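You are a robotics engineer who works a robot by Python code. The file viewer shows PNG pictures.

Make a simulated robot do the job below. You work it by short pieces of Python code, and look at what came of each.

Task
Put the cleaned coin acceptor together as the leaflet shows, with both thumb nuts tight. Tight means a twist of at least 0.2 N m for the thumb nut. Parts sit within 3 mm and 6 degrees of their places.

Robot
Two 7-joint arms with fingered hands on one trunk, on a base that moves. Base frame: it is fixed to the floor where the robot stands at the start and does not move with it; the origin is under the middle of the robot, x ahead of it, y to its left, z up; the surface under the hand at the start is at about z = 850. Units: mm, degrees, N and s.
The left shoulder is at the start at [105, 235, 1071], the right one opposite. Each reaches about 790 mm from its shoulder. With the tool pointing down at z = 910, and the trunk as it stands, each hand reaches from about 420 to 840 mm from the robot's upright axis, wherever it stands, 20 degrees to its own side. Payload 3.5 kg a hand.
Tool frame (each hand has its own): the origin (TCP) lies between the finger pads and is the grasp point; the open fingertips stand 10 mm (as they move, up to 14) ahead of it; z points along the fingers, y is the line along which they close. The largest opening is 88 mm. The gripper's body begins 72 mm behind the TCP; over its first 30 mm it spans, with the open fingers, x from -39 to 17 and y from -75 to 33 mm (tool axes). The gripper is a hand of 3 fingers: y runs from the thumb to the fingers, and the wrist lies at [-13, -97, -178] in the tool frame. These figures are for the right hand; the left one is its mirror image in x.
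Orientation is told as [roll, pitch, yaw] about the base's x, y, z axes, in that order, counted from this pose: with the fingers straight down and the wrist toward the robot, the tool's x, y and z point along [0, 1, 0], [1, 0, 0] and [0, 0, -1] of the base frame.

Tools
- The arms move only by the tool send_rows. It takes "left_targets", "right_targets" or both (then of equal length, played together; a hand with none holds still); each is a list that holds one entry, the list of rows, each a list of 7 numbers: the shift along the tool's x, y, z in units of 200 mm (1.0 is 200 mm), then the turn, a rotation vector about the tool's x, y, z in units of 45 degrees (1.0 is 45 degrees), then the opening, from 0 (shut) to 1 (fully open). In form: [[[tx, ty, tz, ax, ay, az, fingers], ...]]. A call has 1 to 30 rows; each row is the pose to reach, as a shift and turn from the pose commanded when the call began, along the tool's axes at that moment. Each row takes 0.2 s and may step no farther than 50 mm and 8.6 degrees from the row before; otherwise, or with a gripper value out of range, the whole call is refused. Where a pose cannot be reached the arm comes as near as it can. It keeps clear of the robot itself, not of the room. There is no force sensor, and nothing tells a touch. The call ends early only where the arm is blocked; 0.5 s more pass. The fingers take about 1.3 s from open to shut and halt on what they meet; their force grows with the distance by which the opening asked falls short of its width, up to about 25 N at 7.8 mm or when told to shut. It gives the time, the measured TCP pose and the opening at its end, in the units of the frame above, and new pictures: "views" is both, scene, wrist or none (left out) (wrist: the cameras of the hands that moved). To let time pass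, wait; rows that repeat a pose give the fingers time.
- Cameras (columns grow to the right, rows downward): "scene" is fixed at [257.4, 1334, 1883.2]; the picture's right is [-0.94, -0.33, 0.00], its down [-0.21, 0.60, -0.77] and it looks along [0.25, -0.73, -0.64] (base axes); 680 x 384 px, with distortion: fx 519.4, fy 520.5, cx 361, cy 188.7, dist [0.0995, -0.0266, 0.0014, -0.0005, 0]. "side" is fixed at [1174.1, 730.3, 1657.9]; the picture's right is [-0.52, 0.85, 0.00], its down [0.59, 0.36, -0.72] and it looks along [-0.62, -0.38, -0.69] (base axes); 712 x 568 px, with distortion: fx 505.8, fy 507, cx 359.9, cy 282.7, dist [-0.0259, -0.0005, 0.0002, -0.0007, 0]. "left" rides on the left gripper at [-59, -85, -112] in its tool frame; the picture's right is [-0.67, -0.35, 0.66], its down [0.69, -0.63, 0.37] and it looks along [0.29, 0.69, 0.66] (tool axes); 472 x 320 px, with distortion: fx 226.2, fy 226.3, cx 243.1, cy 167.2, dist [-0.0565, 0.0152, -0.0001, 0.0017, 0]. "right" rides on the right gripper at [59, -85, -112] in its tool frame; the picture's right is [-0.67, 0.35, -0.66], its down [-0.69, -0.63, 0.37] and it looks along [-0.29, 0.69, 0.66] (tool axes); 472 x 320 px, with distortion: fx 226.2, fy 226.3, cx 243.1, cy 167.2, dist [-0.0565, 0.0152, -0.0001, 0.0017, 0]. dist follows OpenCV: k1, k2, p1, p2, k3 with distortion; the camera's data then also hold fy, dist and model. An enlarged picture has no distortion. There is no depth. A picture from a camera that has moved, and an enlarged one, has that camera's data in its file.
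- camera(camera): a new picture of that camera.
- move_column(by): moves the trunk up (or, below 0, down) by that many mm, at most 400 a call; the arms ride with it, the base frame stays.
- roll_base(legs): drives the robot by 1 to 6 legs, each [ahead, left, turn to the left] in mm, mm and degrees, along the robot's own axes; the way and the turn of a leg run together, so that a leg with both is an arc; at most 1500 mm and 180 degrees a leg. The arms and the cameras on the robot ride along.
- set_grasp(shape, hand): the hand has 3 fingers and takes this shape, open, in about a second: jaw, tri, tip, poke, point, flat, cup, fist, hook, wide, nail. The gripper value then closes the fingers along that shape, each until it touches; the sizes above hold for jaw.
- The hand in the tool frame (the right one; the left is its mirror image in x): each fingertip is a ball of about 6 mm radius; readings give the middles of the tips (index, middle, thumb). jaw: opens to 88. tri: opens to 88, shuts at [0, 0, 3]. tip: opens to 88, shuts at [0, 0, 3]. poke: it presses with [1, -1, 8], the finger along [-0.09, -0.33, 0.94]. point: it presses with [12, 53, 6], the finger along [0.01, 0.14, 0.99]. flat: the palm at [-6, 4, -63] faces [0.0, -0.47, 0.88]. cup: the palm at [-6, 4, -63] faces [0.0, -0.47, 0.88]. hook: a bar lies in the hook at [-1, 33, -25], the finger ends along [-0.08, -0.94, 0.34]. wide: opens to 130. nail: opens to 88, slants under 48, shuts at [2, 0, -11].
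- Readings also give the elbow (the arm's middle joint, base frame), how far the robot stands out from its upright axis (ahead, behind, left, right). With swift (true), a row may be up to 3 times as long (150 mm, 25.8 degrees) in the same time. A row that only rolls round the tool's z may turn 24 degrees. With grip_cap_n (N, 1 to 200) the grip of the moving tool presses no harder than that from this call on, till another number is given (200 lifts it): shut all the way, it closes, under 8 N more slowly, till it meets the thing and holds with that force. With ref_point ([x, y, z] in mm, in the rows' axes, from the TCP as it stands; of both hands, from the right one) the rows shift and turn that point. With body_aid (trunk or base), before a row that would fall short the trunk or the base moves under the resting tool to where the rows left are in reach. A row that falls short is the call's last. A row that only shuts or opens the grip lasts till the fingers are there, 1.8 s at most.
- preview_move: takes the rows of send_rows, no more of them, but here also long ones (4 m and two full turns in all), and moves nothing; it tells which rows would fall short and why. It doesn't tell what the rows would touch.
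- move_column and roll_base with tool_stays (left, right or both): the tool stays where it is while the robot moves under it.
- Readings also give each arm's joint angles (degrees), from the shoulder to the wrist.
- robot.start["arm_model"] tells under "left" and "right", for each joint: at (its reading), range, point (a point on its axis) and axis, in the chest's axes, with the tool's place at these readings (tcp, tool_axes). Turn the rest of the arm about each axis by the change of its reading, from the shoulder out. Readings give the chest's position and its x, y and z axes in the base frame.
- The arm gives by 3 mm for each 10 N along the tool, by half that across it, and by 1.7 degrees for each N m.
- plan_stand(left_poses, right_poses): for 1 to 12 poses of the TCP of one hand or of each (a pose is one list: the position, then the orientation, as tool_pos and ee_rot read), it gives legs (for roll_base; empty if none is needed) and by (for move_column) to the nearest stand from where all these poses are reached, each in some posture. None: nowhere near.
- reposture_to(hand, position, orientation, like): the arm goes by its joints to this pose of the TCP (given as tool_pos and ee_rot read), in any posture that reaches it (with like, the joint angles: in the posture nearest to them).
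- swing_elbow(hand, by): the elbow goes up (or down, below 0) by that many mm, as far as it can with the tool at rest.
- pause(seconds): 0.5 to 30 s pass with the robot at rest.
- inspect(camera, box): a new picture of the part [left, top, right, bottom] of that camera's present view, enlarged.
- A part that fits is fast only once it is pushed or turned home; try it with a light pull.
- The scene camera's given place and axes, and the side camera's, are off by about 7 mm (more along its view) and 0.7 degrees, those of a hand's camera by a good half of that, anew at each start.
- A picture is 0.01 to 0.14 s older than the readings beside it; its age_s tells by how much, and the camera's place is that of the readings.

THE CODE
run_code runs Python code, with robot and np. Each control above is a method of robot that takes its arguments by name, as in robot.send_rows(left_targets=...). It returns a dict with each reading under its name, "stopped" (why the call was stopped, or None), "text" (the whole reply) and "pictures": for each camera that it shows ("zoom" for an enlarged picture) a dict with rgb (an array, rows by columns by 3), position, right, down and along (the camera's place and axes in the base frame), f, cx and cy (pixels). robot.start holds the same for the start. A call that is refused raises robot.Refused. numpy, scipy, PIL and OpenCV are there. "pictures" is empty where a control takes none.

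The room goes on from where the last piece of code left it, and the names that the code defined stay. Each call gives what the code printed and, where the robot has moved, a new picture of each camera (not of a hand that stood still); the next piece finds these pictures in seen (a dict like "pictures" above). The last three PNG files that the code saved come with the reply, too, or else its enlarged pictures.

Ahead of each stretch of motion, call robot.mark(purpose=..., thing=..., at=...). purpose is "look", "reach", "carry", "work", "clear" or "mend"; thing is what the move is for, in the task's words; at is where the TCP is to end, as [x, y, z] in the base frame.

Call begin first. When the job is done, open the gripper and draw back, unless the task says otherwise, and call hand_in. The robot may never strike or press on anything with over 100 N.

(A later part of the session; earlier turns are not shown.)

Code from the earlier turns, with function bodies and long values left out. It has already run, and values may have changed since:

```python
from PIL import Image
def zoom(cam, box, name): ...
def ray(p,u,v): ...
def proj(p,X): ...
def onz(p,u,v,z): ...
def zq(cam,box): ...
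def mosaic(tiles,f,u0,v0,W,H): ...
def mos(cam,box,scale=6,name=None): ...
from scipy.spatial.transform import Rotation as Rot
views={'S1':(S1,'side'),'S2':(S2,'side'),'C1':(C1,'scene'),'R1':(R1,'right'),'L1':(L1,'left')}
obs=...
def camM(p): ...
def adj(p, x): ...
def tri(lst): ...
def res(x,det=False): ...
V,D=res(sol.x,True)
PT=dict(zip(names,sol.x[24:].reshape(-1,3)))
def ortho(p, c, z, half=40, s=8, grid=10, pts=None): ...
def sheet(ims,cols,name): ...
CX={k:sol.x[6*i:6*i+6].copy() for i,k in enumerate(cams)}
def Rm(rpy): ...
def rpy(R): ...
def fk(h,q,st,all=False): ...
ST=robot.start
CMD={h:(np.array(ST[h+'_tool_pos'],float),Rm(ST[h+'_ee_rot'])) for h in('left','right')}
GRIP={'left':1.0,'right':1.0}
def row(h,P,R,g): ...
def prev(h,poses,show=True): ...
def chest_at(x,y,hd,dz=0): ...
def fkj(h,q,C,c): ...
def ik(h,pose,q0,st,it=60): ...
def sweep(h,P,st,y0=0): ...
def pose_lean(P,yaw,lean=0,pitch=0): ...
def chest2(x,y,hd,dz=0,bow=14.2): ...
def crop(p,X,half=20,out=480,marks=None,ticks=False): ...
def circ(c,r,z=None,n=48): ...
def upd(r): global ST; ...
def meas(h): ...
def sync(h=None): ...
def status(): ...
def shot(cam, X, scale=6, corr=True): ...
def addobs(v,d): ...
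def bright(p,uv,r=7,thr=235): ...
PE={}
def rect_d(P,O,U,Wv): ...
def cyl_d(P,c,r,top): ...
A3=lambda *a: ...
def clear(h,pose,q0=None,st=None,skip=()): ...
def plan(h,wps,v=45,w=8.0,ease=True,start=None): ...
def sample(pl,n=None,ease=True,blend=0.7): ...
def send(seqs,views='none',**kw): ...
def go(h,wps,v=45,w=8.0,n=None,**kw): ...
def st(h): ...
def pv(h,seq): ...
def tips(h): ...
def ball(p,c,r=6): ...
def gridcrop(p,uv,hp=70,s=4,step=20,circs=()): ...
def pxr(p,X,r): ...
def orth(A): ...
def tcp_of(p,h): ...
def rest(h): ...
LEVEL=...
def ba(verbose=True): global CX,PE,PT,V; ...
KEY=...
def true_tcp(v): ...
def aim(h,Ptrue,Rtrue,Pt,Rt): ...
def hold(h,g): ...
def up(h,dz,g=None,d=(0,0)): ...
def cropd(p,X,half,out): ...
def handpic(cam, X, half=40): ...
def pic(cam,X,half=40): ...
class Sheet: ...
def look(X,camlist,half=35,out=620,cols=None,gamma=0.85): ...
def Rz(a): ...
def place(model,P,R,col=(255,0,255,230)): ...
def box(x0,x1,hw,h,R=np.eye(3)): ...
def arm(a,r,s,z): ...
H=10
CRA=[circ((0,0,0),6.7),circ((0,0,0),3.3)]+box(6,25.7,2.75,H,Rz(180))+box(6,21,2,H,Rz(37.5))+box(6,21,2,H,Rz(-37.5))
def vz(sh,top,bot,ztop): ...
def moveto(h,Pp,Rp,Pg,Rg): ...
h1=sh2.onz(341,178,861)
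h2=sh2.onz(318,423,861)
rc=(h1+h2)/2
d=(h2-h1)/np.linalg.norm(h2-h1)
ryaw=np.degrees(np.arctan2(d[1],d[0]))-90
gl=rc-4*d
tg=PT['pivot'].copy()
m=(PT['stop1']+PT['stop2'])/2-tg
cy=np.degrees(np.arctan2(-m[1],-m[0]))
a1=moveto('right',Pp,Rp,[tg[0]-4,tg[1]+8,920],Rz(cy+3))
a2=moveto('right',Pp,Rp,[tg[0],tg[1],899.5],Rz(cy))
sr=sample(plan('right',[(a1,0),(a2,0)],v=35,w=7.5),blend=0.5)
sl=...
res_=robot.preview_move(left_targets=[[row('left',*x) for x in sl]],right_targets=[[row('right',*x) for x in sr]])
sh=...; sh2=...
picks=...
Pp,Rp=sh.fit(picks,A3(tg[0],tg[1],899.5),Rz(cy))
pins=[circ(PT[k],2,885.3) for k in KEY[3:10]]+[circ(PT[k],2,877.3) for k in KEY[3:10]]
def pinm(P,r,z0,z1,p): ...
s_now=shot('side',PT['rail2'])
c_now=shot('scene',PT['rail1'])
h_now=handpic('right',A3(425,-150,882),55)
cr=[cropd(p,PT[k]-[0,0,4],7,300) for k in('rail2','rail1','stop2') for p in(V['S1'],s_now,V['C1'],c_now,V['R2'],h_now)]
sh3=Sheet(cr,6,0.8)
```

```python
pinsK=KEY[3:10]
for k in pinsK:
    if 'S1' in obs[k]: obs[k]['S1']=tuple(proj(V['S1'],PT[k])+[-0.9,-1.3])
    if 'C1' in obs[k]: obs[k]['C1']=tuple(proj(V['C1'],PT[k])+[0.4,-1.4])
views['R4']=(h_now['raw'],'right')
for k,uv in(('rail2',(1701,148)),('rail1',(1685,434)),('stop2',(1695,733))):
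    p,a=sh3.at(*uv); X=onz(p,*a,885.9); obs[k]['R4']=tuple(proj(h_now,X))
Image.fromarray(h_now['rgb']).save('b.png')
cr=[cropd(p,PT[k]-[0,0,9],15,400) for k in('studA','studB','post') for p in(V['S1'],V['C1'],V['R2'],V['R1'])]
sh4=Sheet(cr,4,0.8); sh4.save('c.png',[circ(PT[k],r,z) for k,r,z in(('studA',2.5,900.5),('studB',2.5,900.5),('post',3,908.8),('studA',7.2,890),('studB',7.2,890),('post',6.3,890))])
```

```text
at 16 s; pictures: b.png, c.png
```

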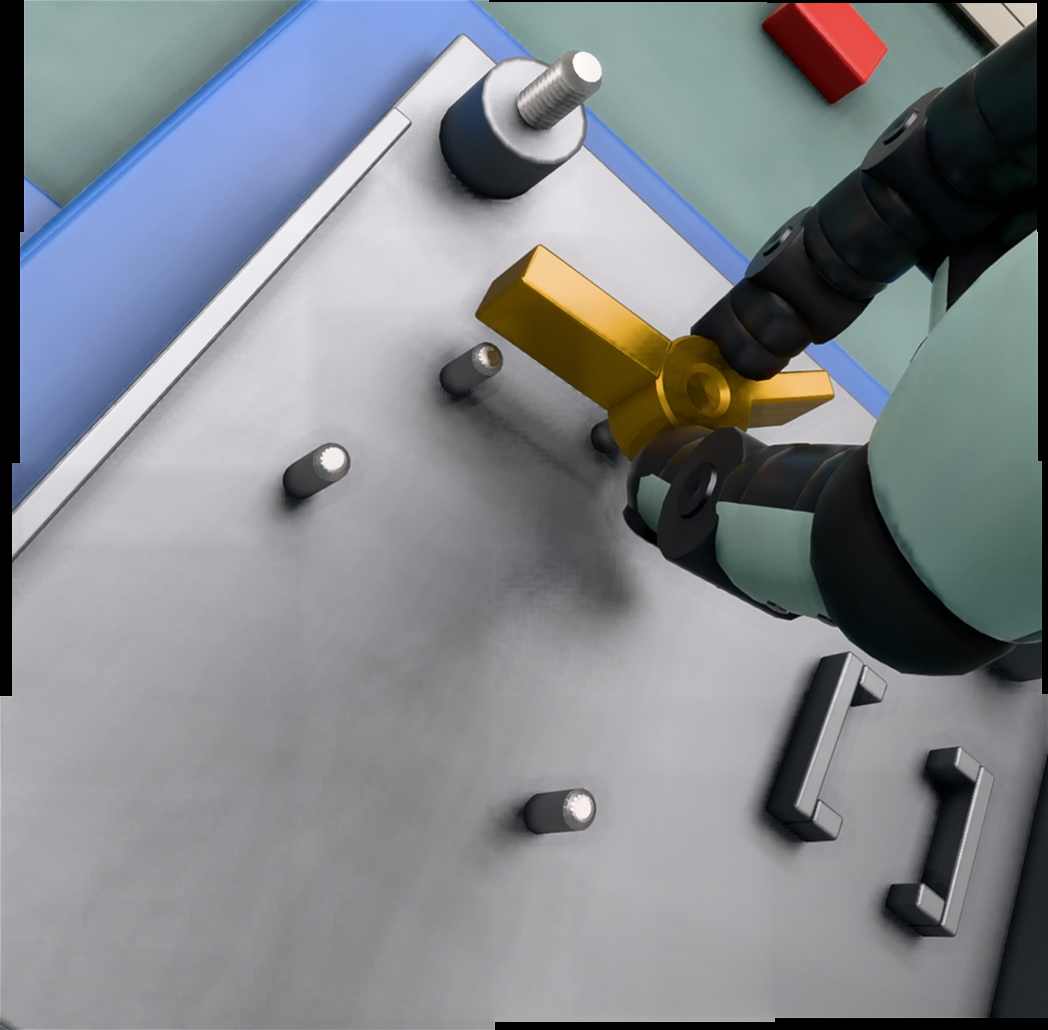

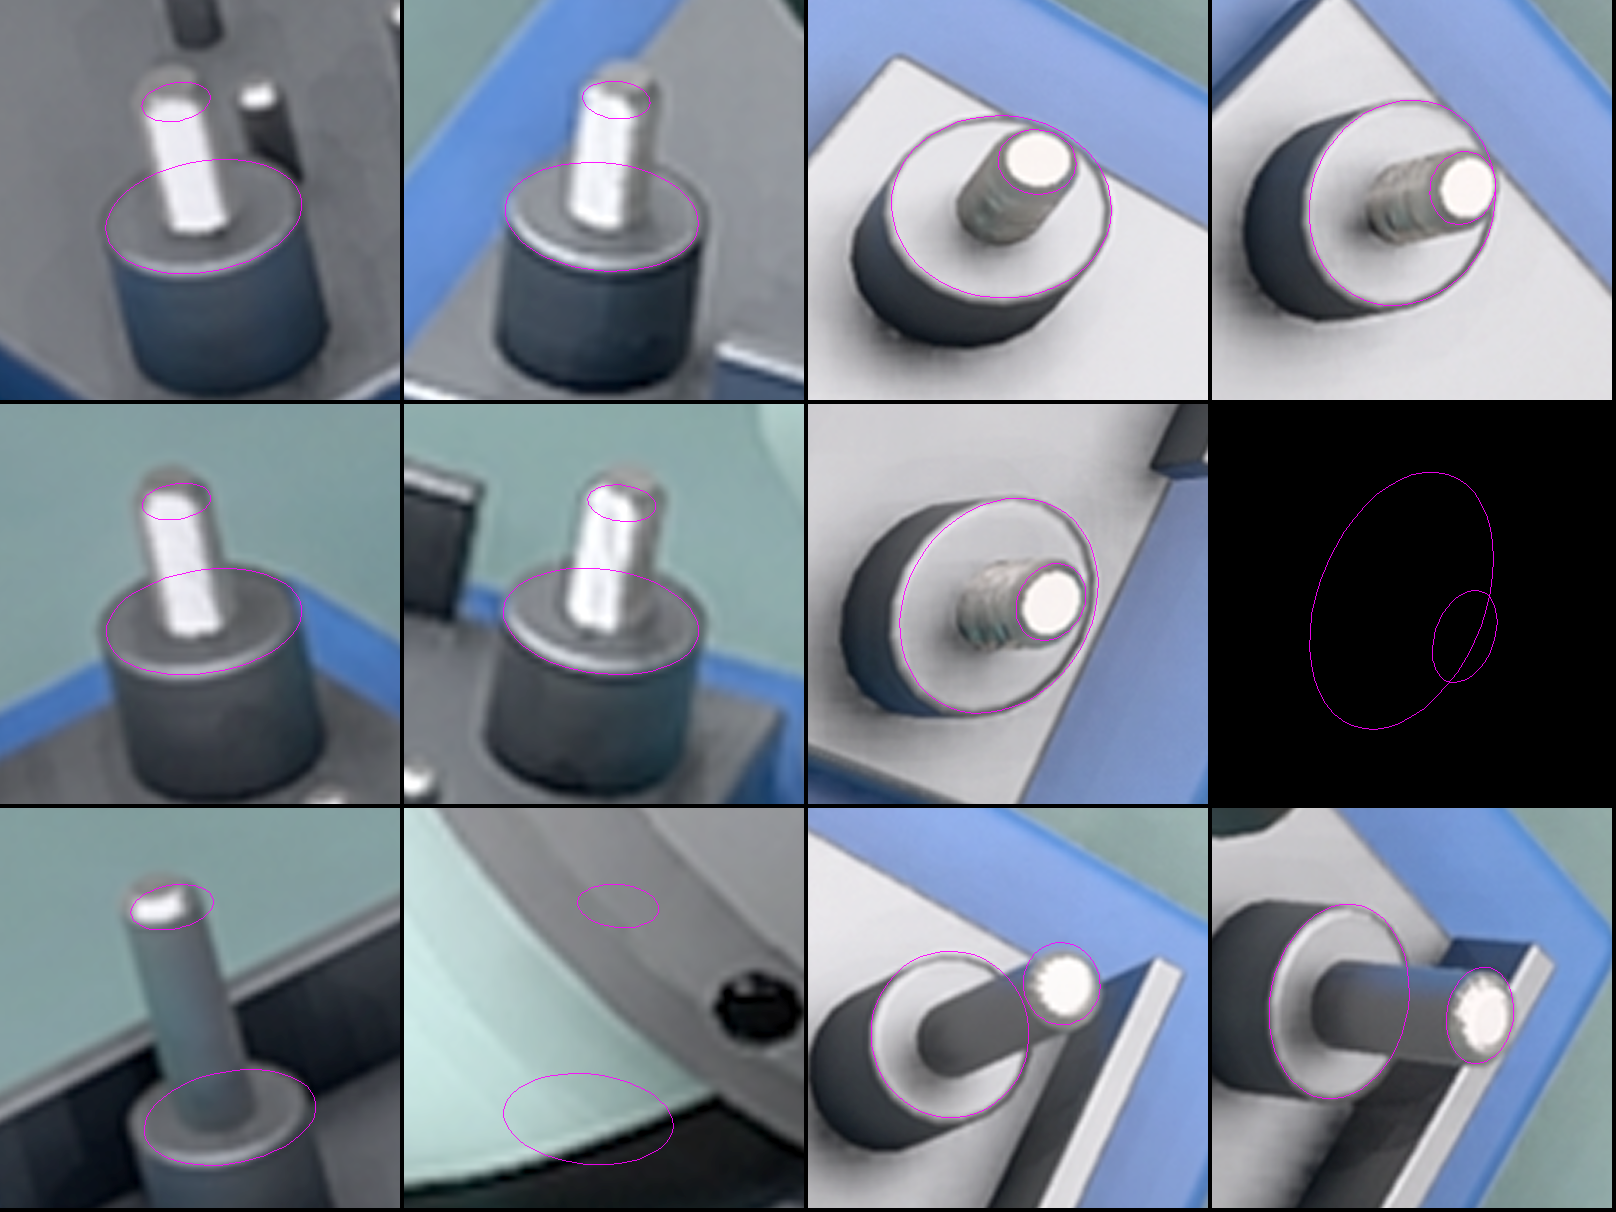

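```python
def back(sh,uv,v,z):
    p,a=sh.at(*uv); return tuple(proj(V[v],onz(p,*a,z)))
for k,v,uv in(('studA','S1',(172,84)),('studA','C1',(622,82)),('studB','S1',(172,484)),('studB','C1',(629,484)),('post','S1',(162,893)),
 ('standA','S1',(202,214)),('standA','C1',(605,215)),('standA','R2',(1001,206)),('standA','R1',(1401,202)),('standB','S1',(201,621)),('standB','C1',(605,620)),('standB','R2',(995,606)),
 ('standP','S1',(221,1116)),('standP','R2',(950,1035)),('standP','R1',(1339,1001))):
    obs.setdefault(k,{})[v]=back(sh4,uv,v,890)
addobs('R4',{'studA':bright(h_now,(588,67),20),'standA':(534,111)})
LEVEL.append(['standA','standB','standP']); KEY+=['standA','standB','standP']
CXold={k:v.copy() for k,v in CX.items()}
ba(2)
def readj(q,cam,old,new):
    # re-express a corrected picture with a new correction
    A=camM(q)@Rot.from_rotvec(old[3:]).as_matrix().T; r=dict(q); r['position']=q['position']-A@old[:3]; r['right'],r['down'],r['along']=A[:,0],A[:,1],A[:,2]
    return adj(r,new)
sh.c=[readj(sh.c[0],'side',CXold['side'],CX['side']),readj(sh.c[1],'scene',CXold['scene'],CX['scene']),readj(sh.c[2],'right',CXold['right'],CX['right']+PE['R4'])]
picks=[p for p in picks if p[1]!=(877,140)]
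Pp,Rp=sh.fit(picks,Pp,Rp)
ZP=PT['pivot'][2]
def pinmarks(): return [(circ(PT[k],2,z),(0,255,0,200)) for k in pinsK for z in(ZP-0.6,ZP-7.8)]
sh.save('a.png',place(CRA,Pp,Rp)+pinmarks())
print('hole bottom',(Pp+Rp@A3(0,0,-10)).round(2),'pin',PT['pivot'].round(2))
```

```text
cost 48.1 2
side [-0.1  0.7  2.3] [0.22 0.19 0.28]
scene [-1.5 -0.2  4.7] [-0.21 -0.28  0.12]
right [-1.3 -1.9 -2.5] [-0.38 -0.11  0.32]
left [-1.4  0.  -0.8] [ 0.1  -0.02 -0.2 ]
R1 [-0.2 -0.6 -0.7] [-0.01 -0.09 -0.05]; L1 [-0.2  0.  -0.8] [ 0.01 -0.05 -0.02]; R2 [-0.4  0.5  0.4] [-0.09 -0.    0.04]; L2 [ 0.8 -0.2  0.2] [ 0.01  0.11 -0.05]; R3 [0.6 0.2 0.1] [-0.    0.04 -0.01]; L3 [0.  0.6 0.3] [-0.04 -0.01  0.02]; R4 [0.6 0.1 0.1] [0.01 0.08 0.08]; 
tips [[-0.9, 0.3], [0.6, -0.1], [-0.2, -1.3], [-0.7, 0.9], [0.1, 0.4], [0.8, -0.3], [0.4, -0.1], [-1.1, 0.5], [0.8, -0.3]]
studA [ 467.1 -128.5  901.8] {}
studB [ 360.7 -218.   901.8] {}
post [ 445.6 -231.7  909.5] {}
pivot [ 439.4 -157.8  886.4] {}
stop1 [ 450.1 -139.6  886.4] {}
stop2 [ 436.1 -137.   886.4] {}
rail1 [ 417.1 -126.   886.4] {}
rail2 [ 397.2 -165.2  886.4] {}
wp1 [ 373.8 -181.9  886.4] {}
wp2 [ 371.  -196.6  886.4] {}
cA [595.3  65.4 867.4] {'C1': [0.0, 1.9]}
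cP [573.7 -37.9 867.4] {}
cB [488.9 -24.2 867.3] {}
cpin [579.3  -8.7 873.3] {}
cradle [373.5  52.8 860.9] {}
nut1 [558.1 257.4 863.9] {}
nut2 [458.1 589.8 863.9] {}
w1 [477.8 262.9 860.9] {}
w2 [463.4 267.5 860.9] {}
lv1 [458.1 411.4 858.9] {}
lv2 [441.6 386.3 858.8] {}
r1 [813.3 292.8 860.9] {}
r2 [839.9 327.7 860.9] {}
cap [655.5 474.8 861.9] {}
leafc [656.5 111.  852.5] {}
standA [ 467.3 -128.6  889.6] {'R4': [1.8, -1.3]}
standB [ 360.7 -218.2  889.7] {}
standP [ 445.7 -232.1  889.7] {}
fit [ 440.31 -158.78  898.31] rpy [ -5.   -0.8 -95.3] res mm [0.4, 0.3, 1.2, 0.9, 0.1, 0.3, 0.5, 0.5, 0.1, 0.3, 0.3, 0.4, 0.1, 0.3, 0.1, 0.2, 0.5]
hole bottom [ 439.43 -158.83  888.35] pin [ 439.37 -157.84  886.4 ]
at 16 s; pictures: a.png
```

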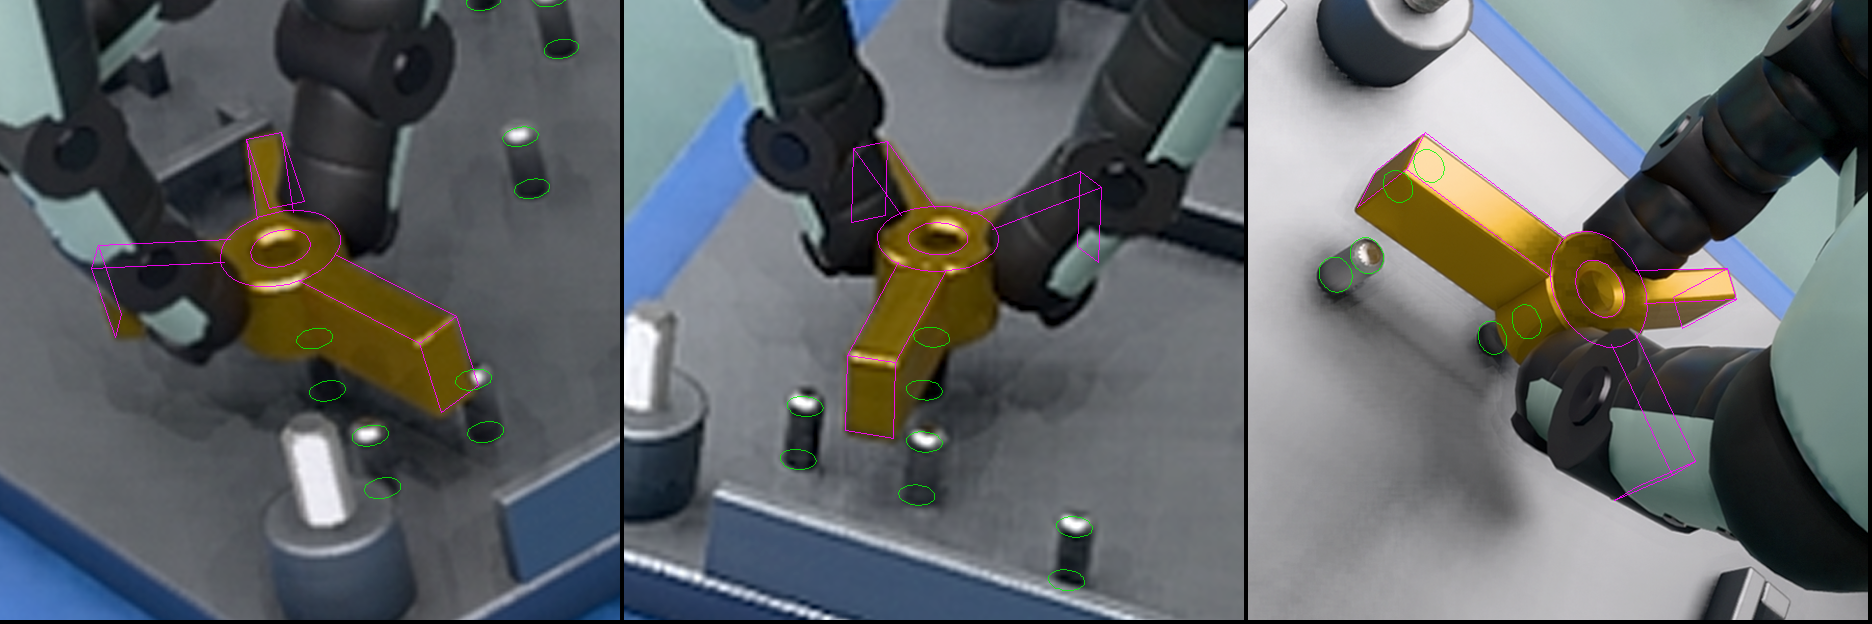

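```python
ZT=850.8; ZPL=878.5
tg=PT['pivot'].copy(); m=(PT['stop1']+PT['stop2'])/2-tg; cy=np.degrees(np.arctan2(-m[1],-m[0]))
Rg=Rz(cy)@Rot.from_euler('x',-0.8,degrees=True).as_matrix()
a=[moveto('right',Pp,Rp,[tg[0],tg[1],z],Rg) for z in(898.2,898.0,895.5,892.5,890,888.8)]
sr=[(A3(*p[:3]),Rm(p[3:]),0) for p in a]
robot.mark(purpose='carry',thing='cradle',at=a[-1][:3])
sl=sample(plan('left',[(pose_lean([gl[0]+0.3,gl[1]+0.3,858.3],ryaw+20,8),0.32)]),len(sr))
send({'left':sl,'right':sr}); st('left'); st('right'); print(rest('left')[0].round(1),rest('right')[0].round(1),CMD['right'][0].round(1))
sh=look(A3(tg[0],tg[1],886),['side','scene','right'],35); sh.save('a.png',place(CRA,A3(tg[0],tg[1],ZPL+10),Rz(cy))+pinmarks())
sh2=look(A3(gl[0],gl[1],860),['side','left'],42); sh2.save('b.png',[h1,h2])
```

```text
left t 17.5 [818.7, 303.7, 860.4] [8.0, -0.3, -35.4] gap 28.1 meas-cmd [-1.5 -1.1  2.1] tips [[-4.8, 19.6, 4.0], [9.1, 20.8, 3.5], [0.6, -21.9, 3.0]] q [63, 59, -13, 47, 87, -78, -10] elb [440.2, 361.0, 998.8]
right t 17.5 [438.8, -162.8, 889.3] [3.6, -4.5, -14.8] gap 11.0 meas-cmd [-1.2 -0.6  2.3] tips [[0.9, 8.9, 3.2], [-7.2, -1.6, -48.4], [-0.3, -12.0, 0.6]] q [110, 53, -92, 129, -156, 89, -100] elb [233.2, -418.5, 1151.4]
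[820.5 303.6 861.1] [ 440.4 -161.2  889. ] [ 440.  -162.2  887. ]
at 17 s; pictures: scene, right, left, side, a.png, b.png
```

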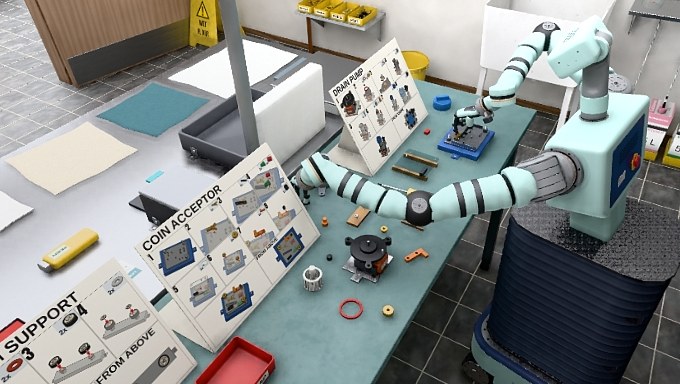

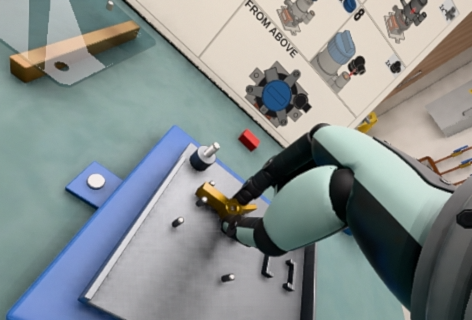

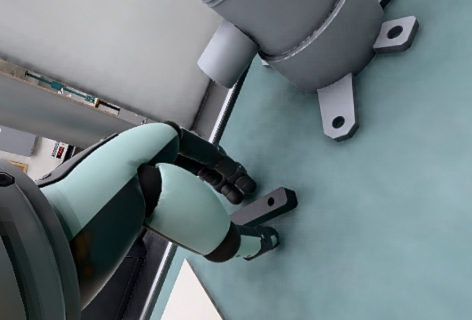

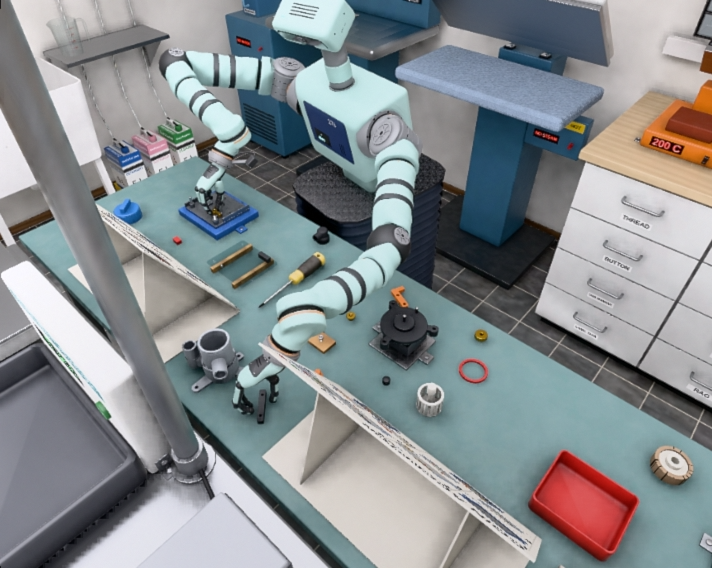

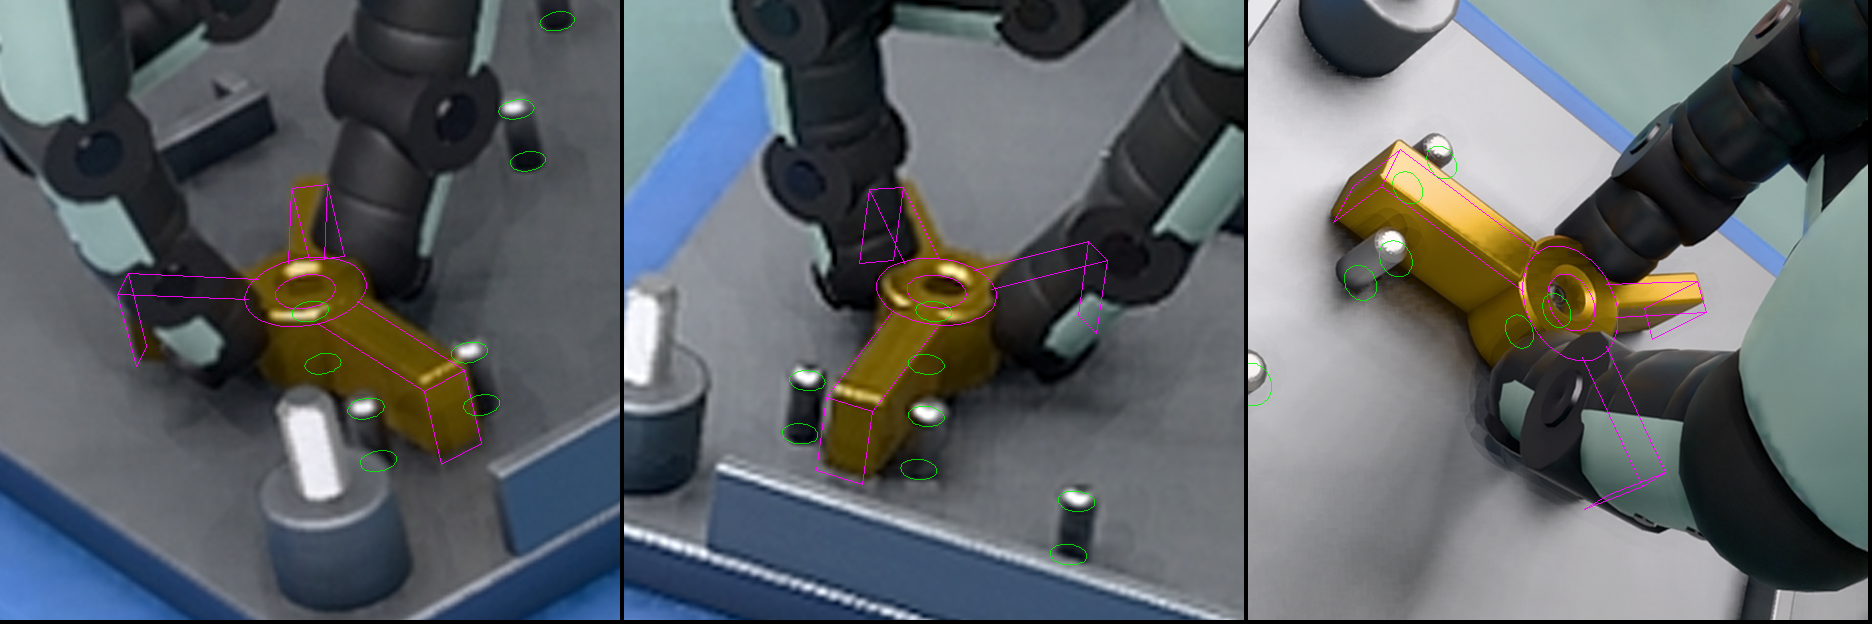

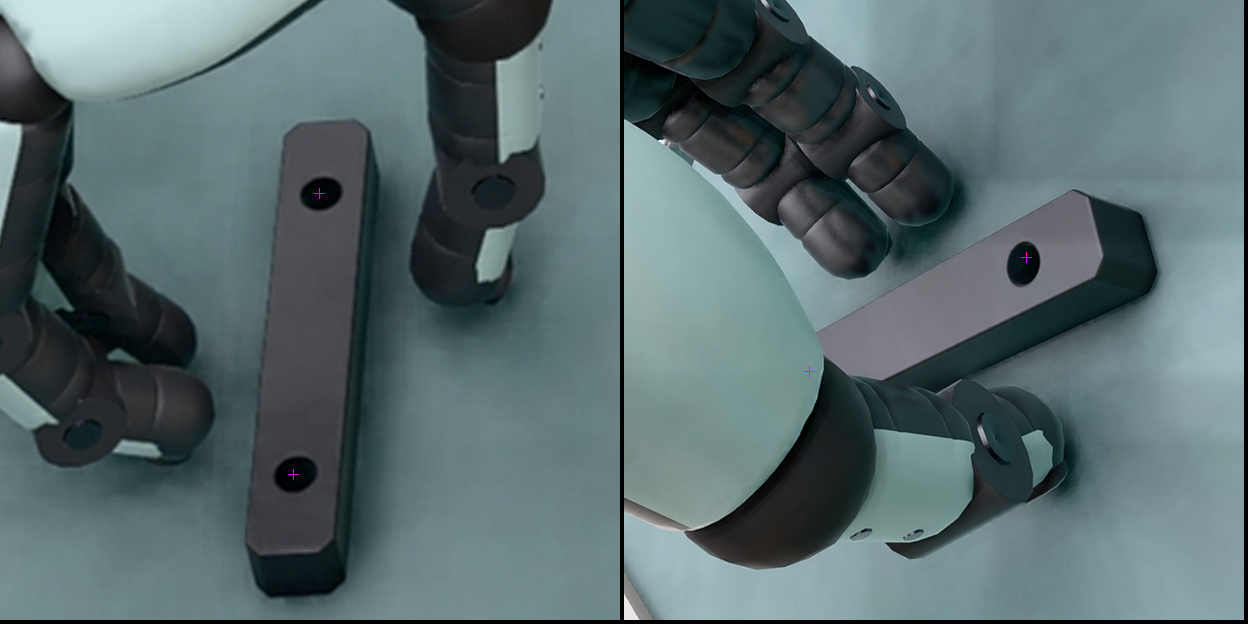

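```python
robot.mark(purpose='reach',thing='rail (left hand closes, right hand lets go of the cradle)',at=[820,304,860])
send({'right':[up('right',-0.6,0.0),up('right',-0.6,0.23),up('right',-0.6,0.23),up('right',-0.6,0.23),up('right',-0.6,0.23)],'left':[up('left',-0.7,0.32),up('left',-0.7,0),up('left',-0.7,0),up('left',-0.7,0),up('left',-0.7,0)]},grip_cap_n=12)
st('left'); st('right')
sh=look(A3(tg[0],tg[1],886),['side','scene','right'],35); sh.save('a.png',place(CRA,A3(tg[0],tg[1],ZPL+10),Rz(cy))+pinmarks())
sh2=look(A3(gl[0],gl[1],860),['side','left'],42); sh2.save('b.png',[h1,h2])
```

```text
left t 19.5 [817.5, 302.4, 860.7] [8.0, -0.3, -35.4] gap 6.6 meas-cmd [-2.7 -2.4  3.1] tips [[-4.6, 8.0, 3.3], [9.7, 10.1, 3.0], [-0.3, -10.8, 1.4]] q [63, 59, -13, 47, 87, -78, -10] elb [444.9, 362.0, 997.2]
right t 19.5 [438.5, -162.7, 888.1] [3.7, -4.5, -14.9] gap 19.5 meas-cmd [-1.5 -0.5  1.7] tips [[1.3, 13.4, 2.8], [-7.2, -1.6, -48.4], [-0.1, -16.5, 2.1]] q [110, 53, -92, 129, -156, 89, -100] elb [232.9, -416.5, 1150.1]
at 20 s; pictures: scene, right, left, side, a.png, b.png
```

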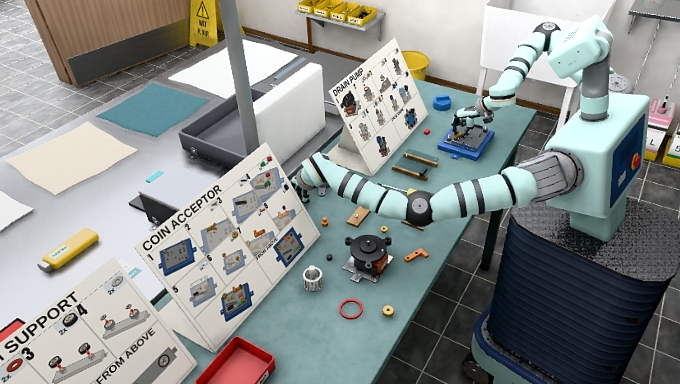

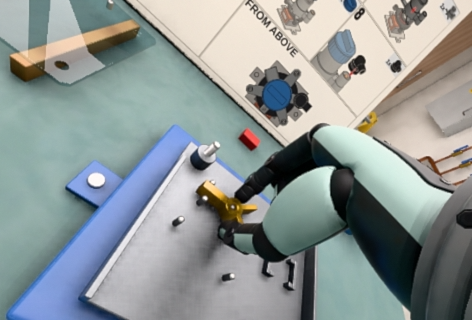

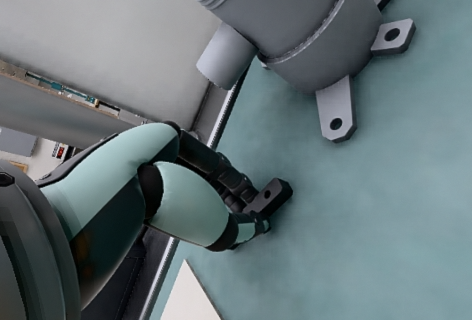

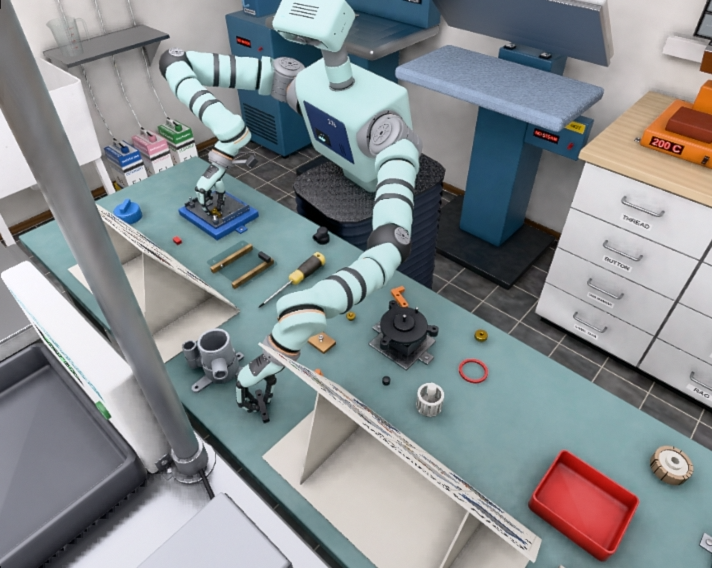

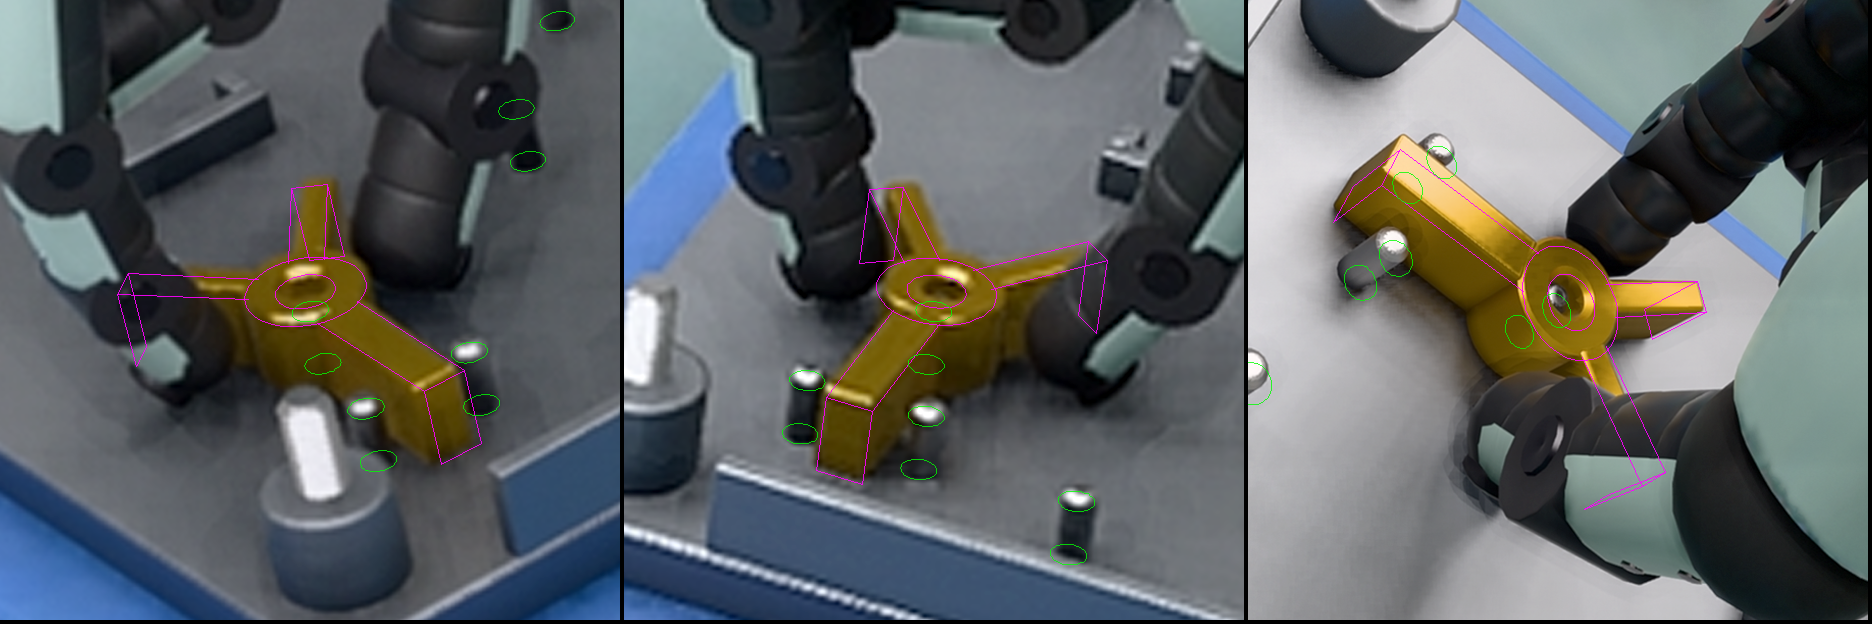

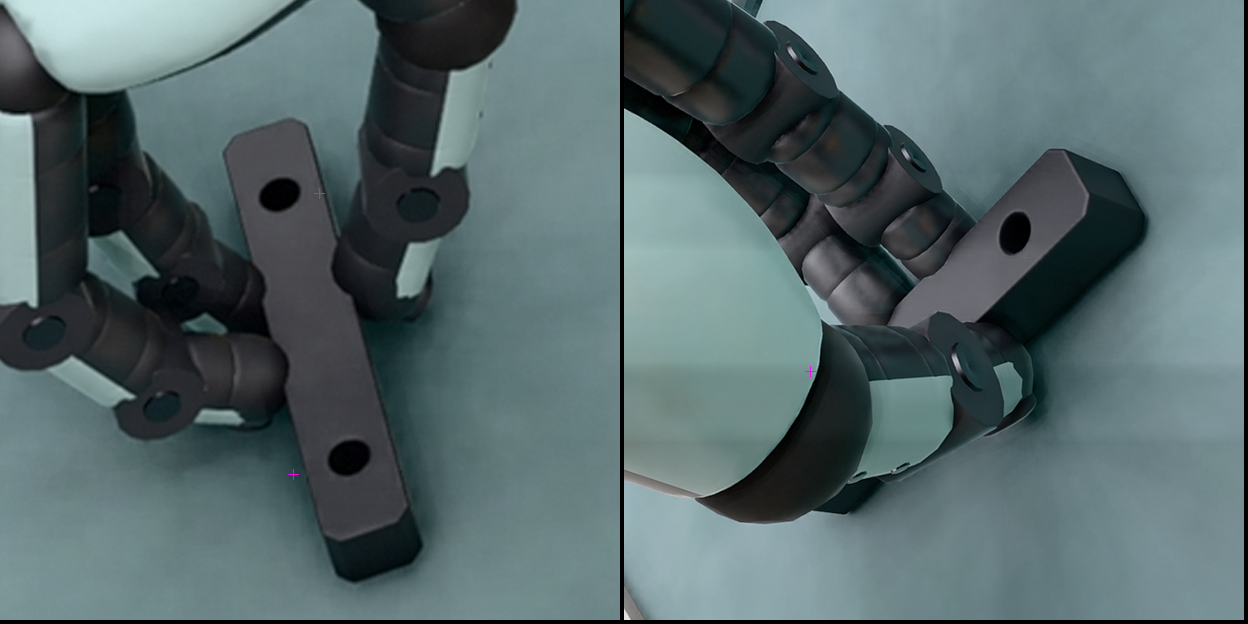

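```python
robot.mark(purpose='carry',thing='rail (right hand clears)',at=[820,304,915])
Pc,Rc=CMD['right']
sr=[up('right',6),up('right',20),up('right',42)]
sr+=sample(plan('right',[([450,-330,985,0,0,25],0.26)],start=sr[-1][:2]))
sl=[up('left',z) for z in(2,5,10,17,25,34,44,52,56)]
send({'left':sl,'right':sr}); st('left'); st('right')
Pt,Rt=rest('left')
sh2=look(Pt-[0,0,4],['side','scene','left'],42); sh2.save('b.png')
```

```text
!! None ['right hand out of reach, approached as far as the arm can: row 9 (row 9: joint 7 at its end (1 is at the shoulder); short by 21.0 mm and 5.0 degrees)']
left t 22.5 [819.8, 303.2, 915.2] [8.0, -0.2, -35.4] gap 6.5 meas-cmd [-0.4 -1.6  1.6] tips [[-4.6, 8.0, 3.3], [9.7, 10.1, 3.0], [-0.3, -9.8, 1.5]] q [68, 62, -13, 47, 89, -86, -6] elb [447.9, 360.6, 1022.7]
right t 22.5 [445.0, -303.4, 977.8] [0.7, -1.2, 18.1] gap 21.0 meas-cmd [-5.  26.6 -7.2] tips [[0.0, 16.9, 3.5], [-7.1, -3.1, -40.7], [0.1, -16.9, 1.6]] q [116, 83, -92, 116, -99, 54, -172] elb [99.4, -482.9, 1182.9]
at 22 s; pictures: scene, right, left, side, b.png
```

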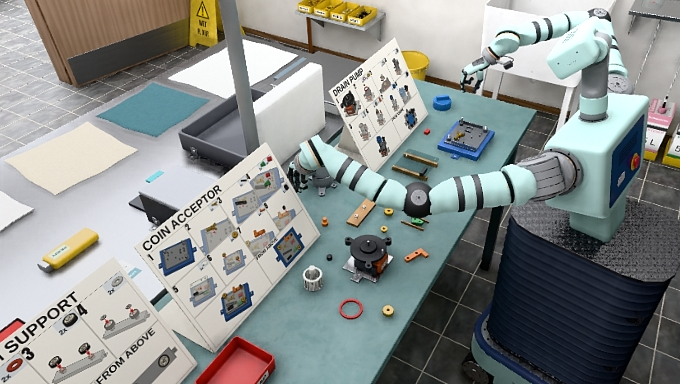

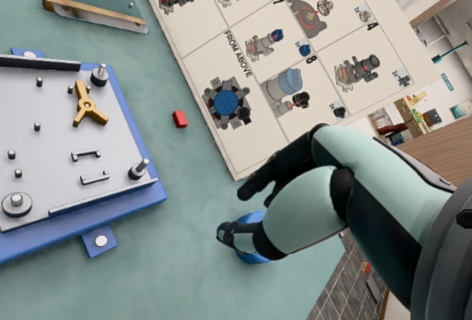

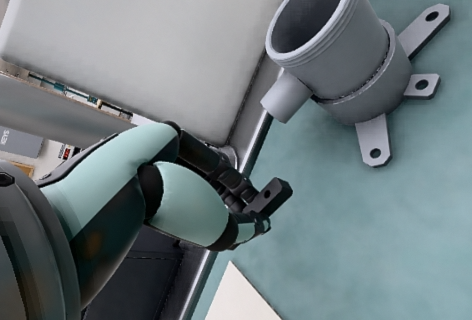

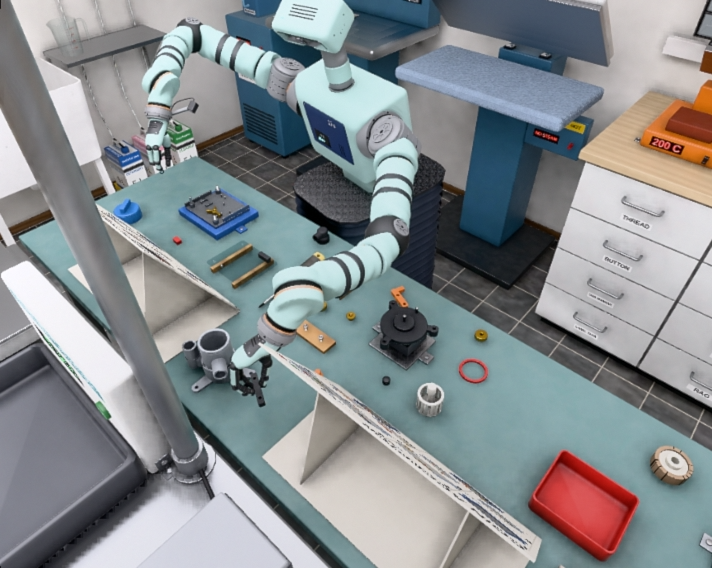

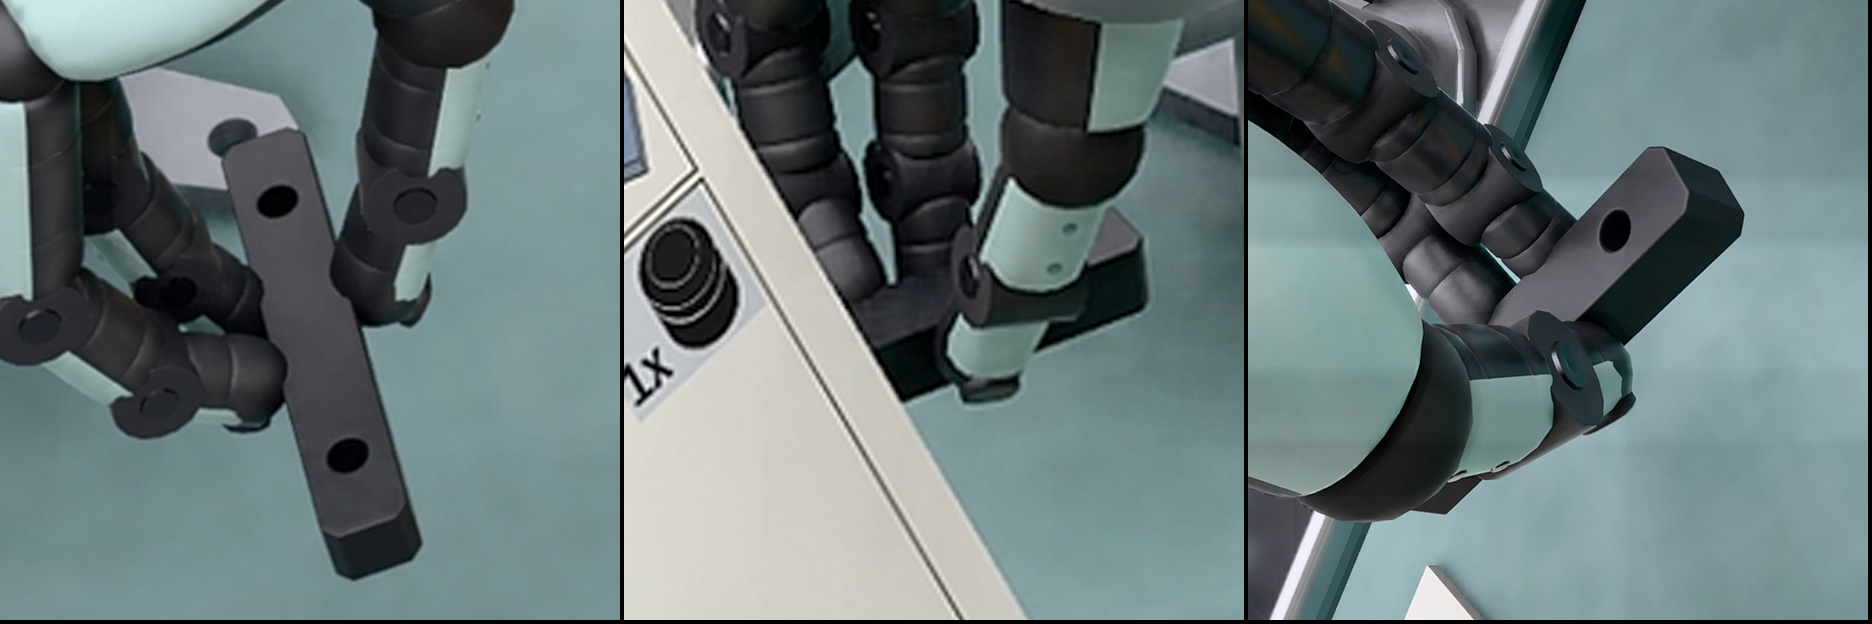

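```python
sync('right')
def octa(L,w,c): return np.array([[L,w-c,0],[L-c,w,0],[-L+c,w,0],[-L,w-c,0],[-L,-w+c,0],[-L+c,-w,0],[L-c,-w,0],[L,-w+c,0],[L,w-c,0]],float)
RAIL=[octa(34,5.75,2),circ((22,0,0),2.75),circ((-22,0,0),2.75),np.array([[34,3.75,0],[34,3.75,-10],[34,-3.75,-10],[34,-3.75,0]]),np.array([[-34,3.75,0],[-34,3.75,-10],[-34,-3.75,-10],[-34,-3.75,0]])]
Pp,Rp=sh2.fit([((-22,0,0),(278,201)),((22,0,0),(347,455)),((-22,0,0),(1615,231)),((34,3.75,-10),(412,563)),((34,-3.75,-10),(355,581)),((34,3.75,0),(399,521)),((-34,3.75,0),(1680,178)),((-34,-3.75,0),(1665,147)),((-34,3.75,-10),(1744,214))],Pt,Rz(54))
sh2.save('b.png',place(RAIL,Pp,Rp))
INH=(Rt.T@(Pp-Pt),Rt.T@Rp); print(INH[0].round(1))
R5=mos('right',[0,50,200,230],name='a.png')
robot.mark(purpose='carry',thing='rail',at=[820,303,1005])
upd(robot.move_column(by=90)); status(); print(ST['chest axes'],ST['trunk travel left (down, up)']); sync()
```

```text
fit [824.49 308.9  917.08] rpy [ 5.3 -0.4 51. ] res mm [0.6, 0.4, 0.3, 0.2, 0.2, 0.6, 1.5, 0.1, 0.5]
[6.  0.4 0.7]
t 24.3 stopped None base [4.2, 46.9, -19.9] chest [18.4, 39.2, 1151.3]
left [820.9, 301.4, 989.9] [8.0, 0.0, -35.6] gap 6.2 jaw tips [[-4.6, 8.0, 3.3], [9.7, 10.1, 3.0], [1.4, -10.8, 1.7]] q [78.2, 51.9, -15.1, 18.9, 82.0, -77.4, -23.5] elb [446.5, 310.0, 1150.2]
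right [437.0, -297.5, 1079.4] [-1.3, -3.5, 18.2] gap 21.0 tip tips [[0.0, 16.9, 3.5], [-7.1, -3.1, -40.7], [0.1, -16.9, 1.6]] q [124.4, 78.0, -109.5, 111.7, -90.9, 43.2, -172.0] elb [73.8, -454.8, 1312.1]
[[0.9304, -0.3385, -0.1406], [0.3418, 0.9398, -0.0007], [0.1324, -0.0474, 0.9901]] [-228.0, 226.0]
at 24 s; pictures: scene, right, left, side, b.png, a.png
```

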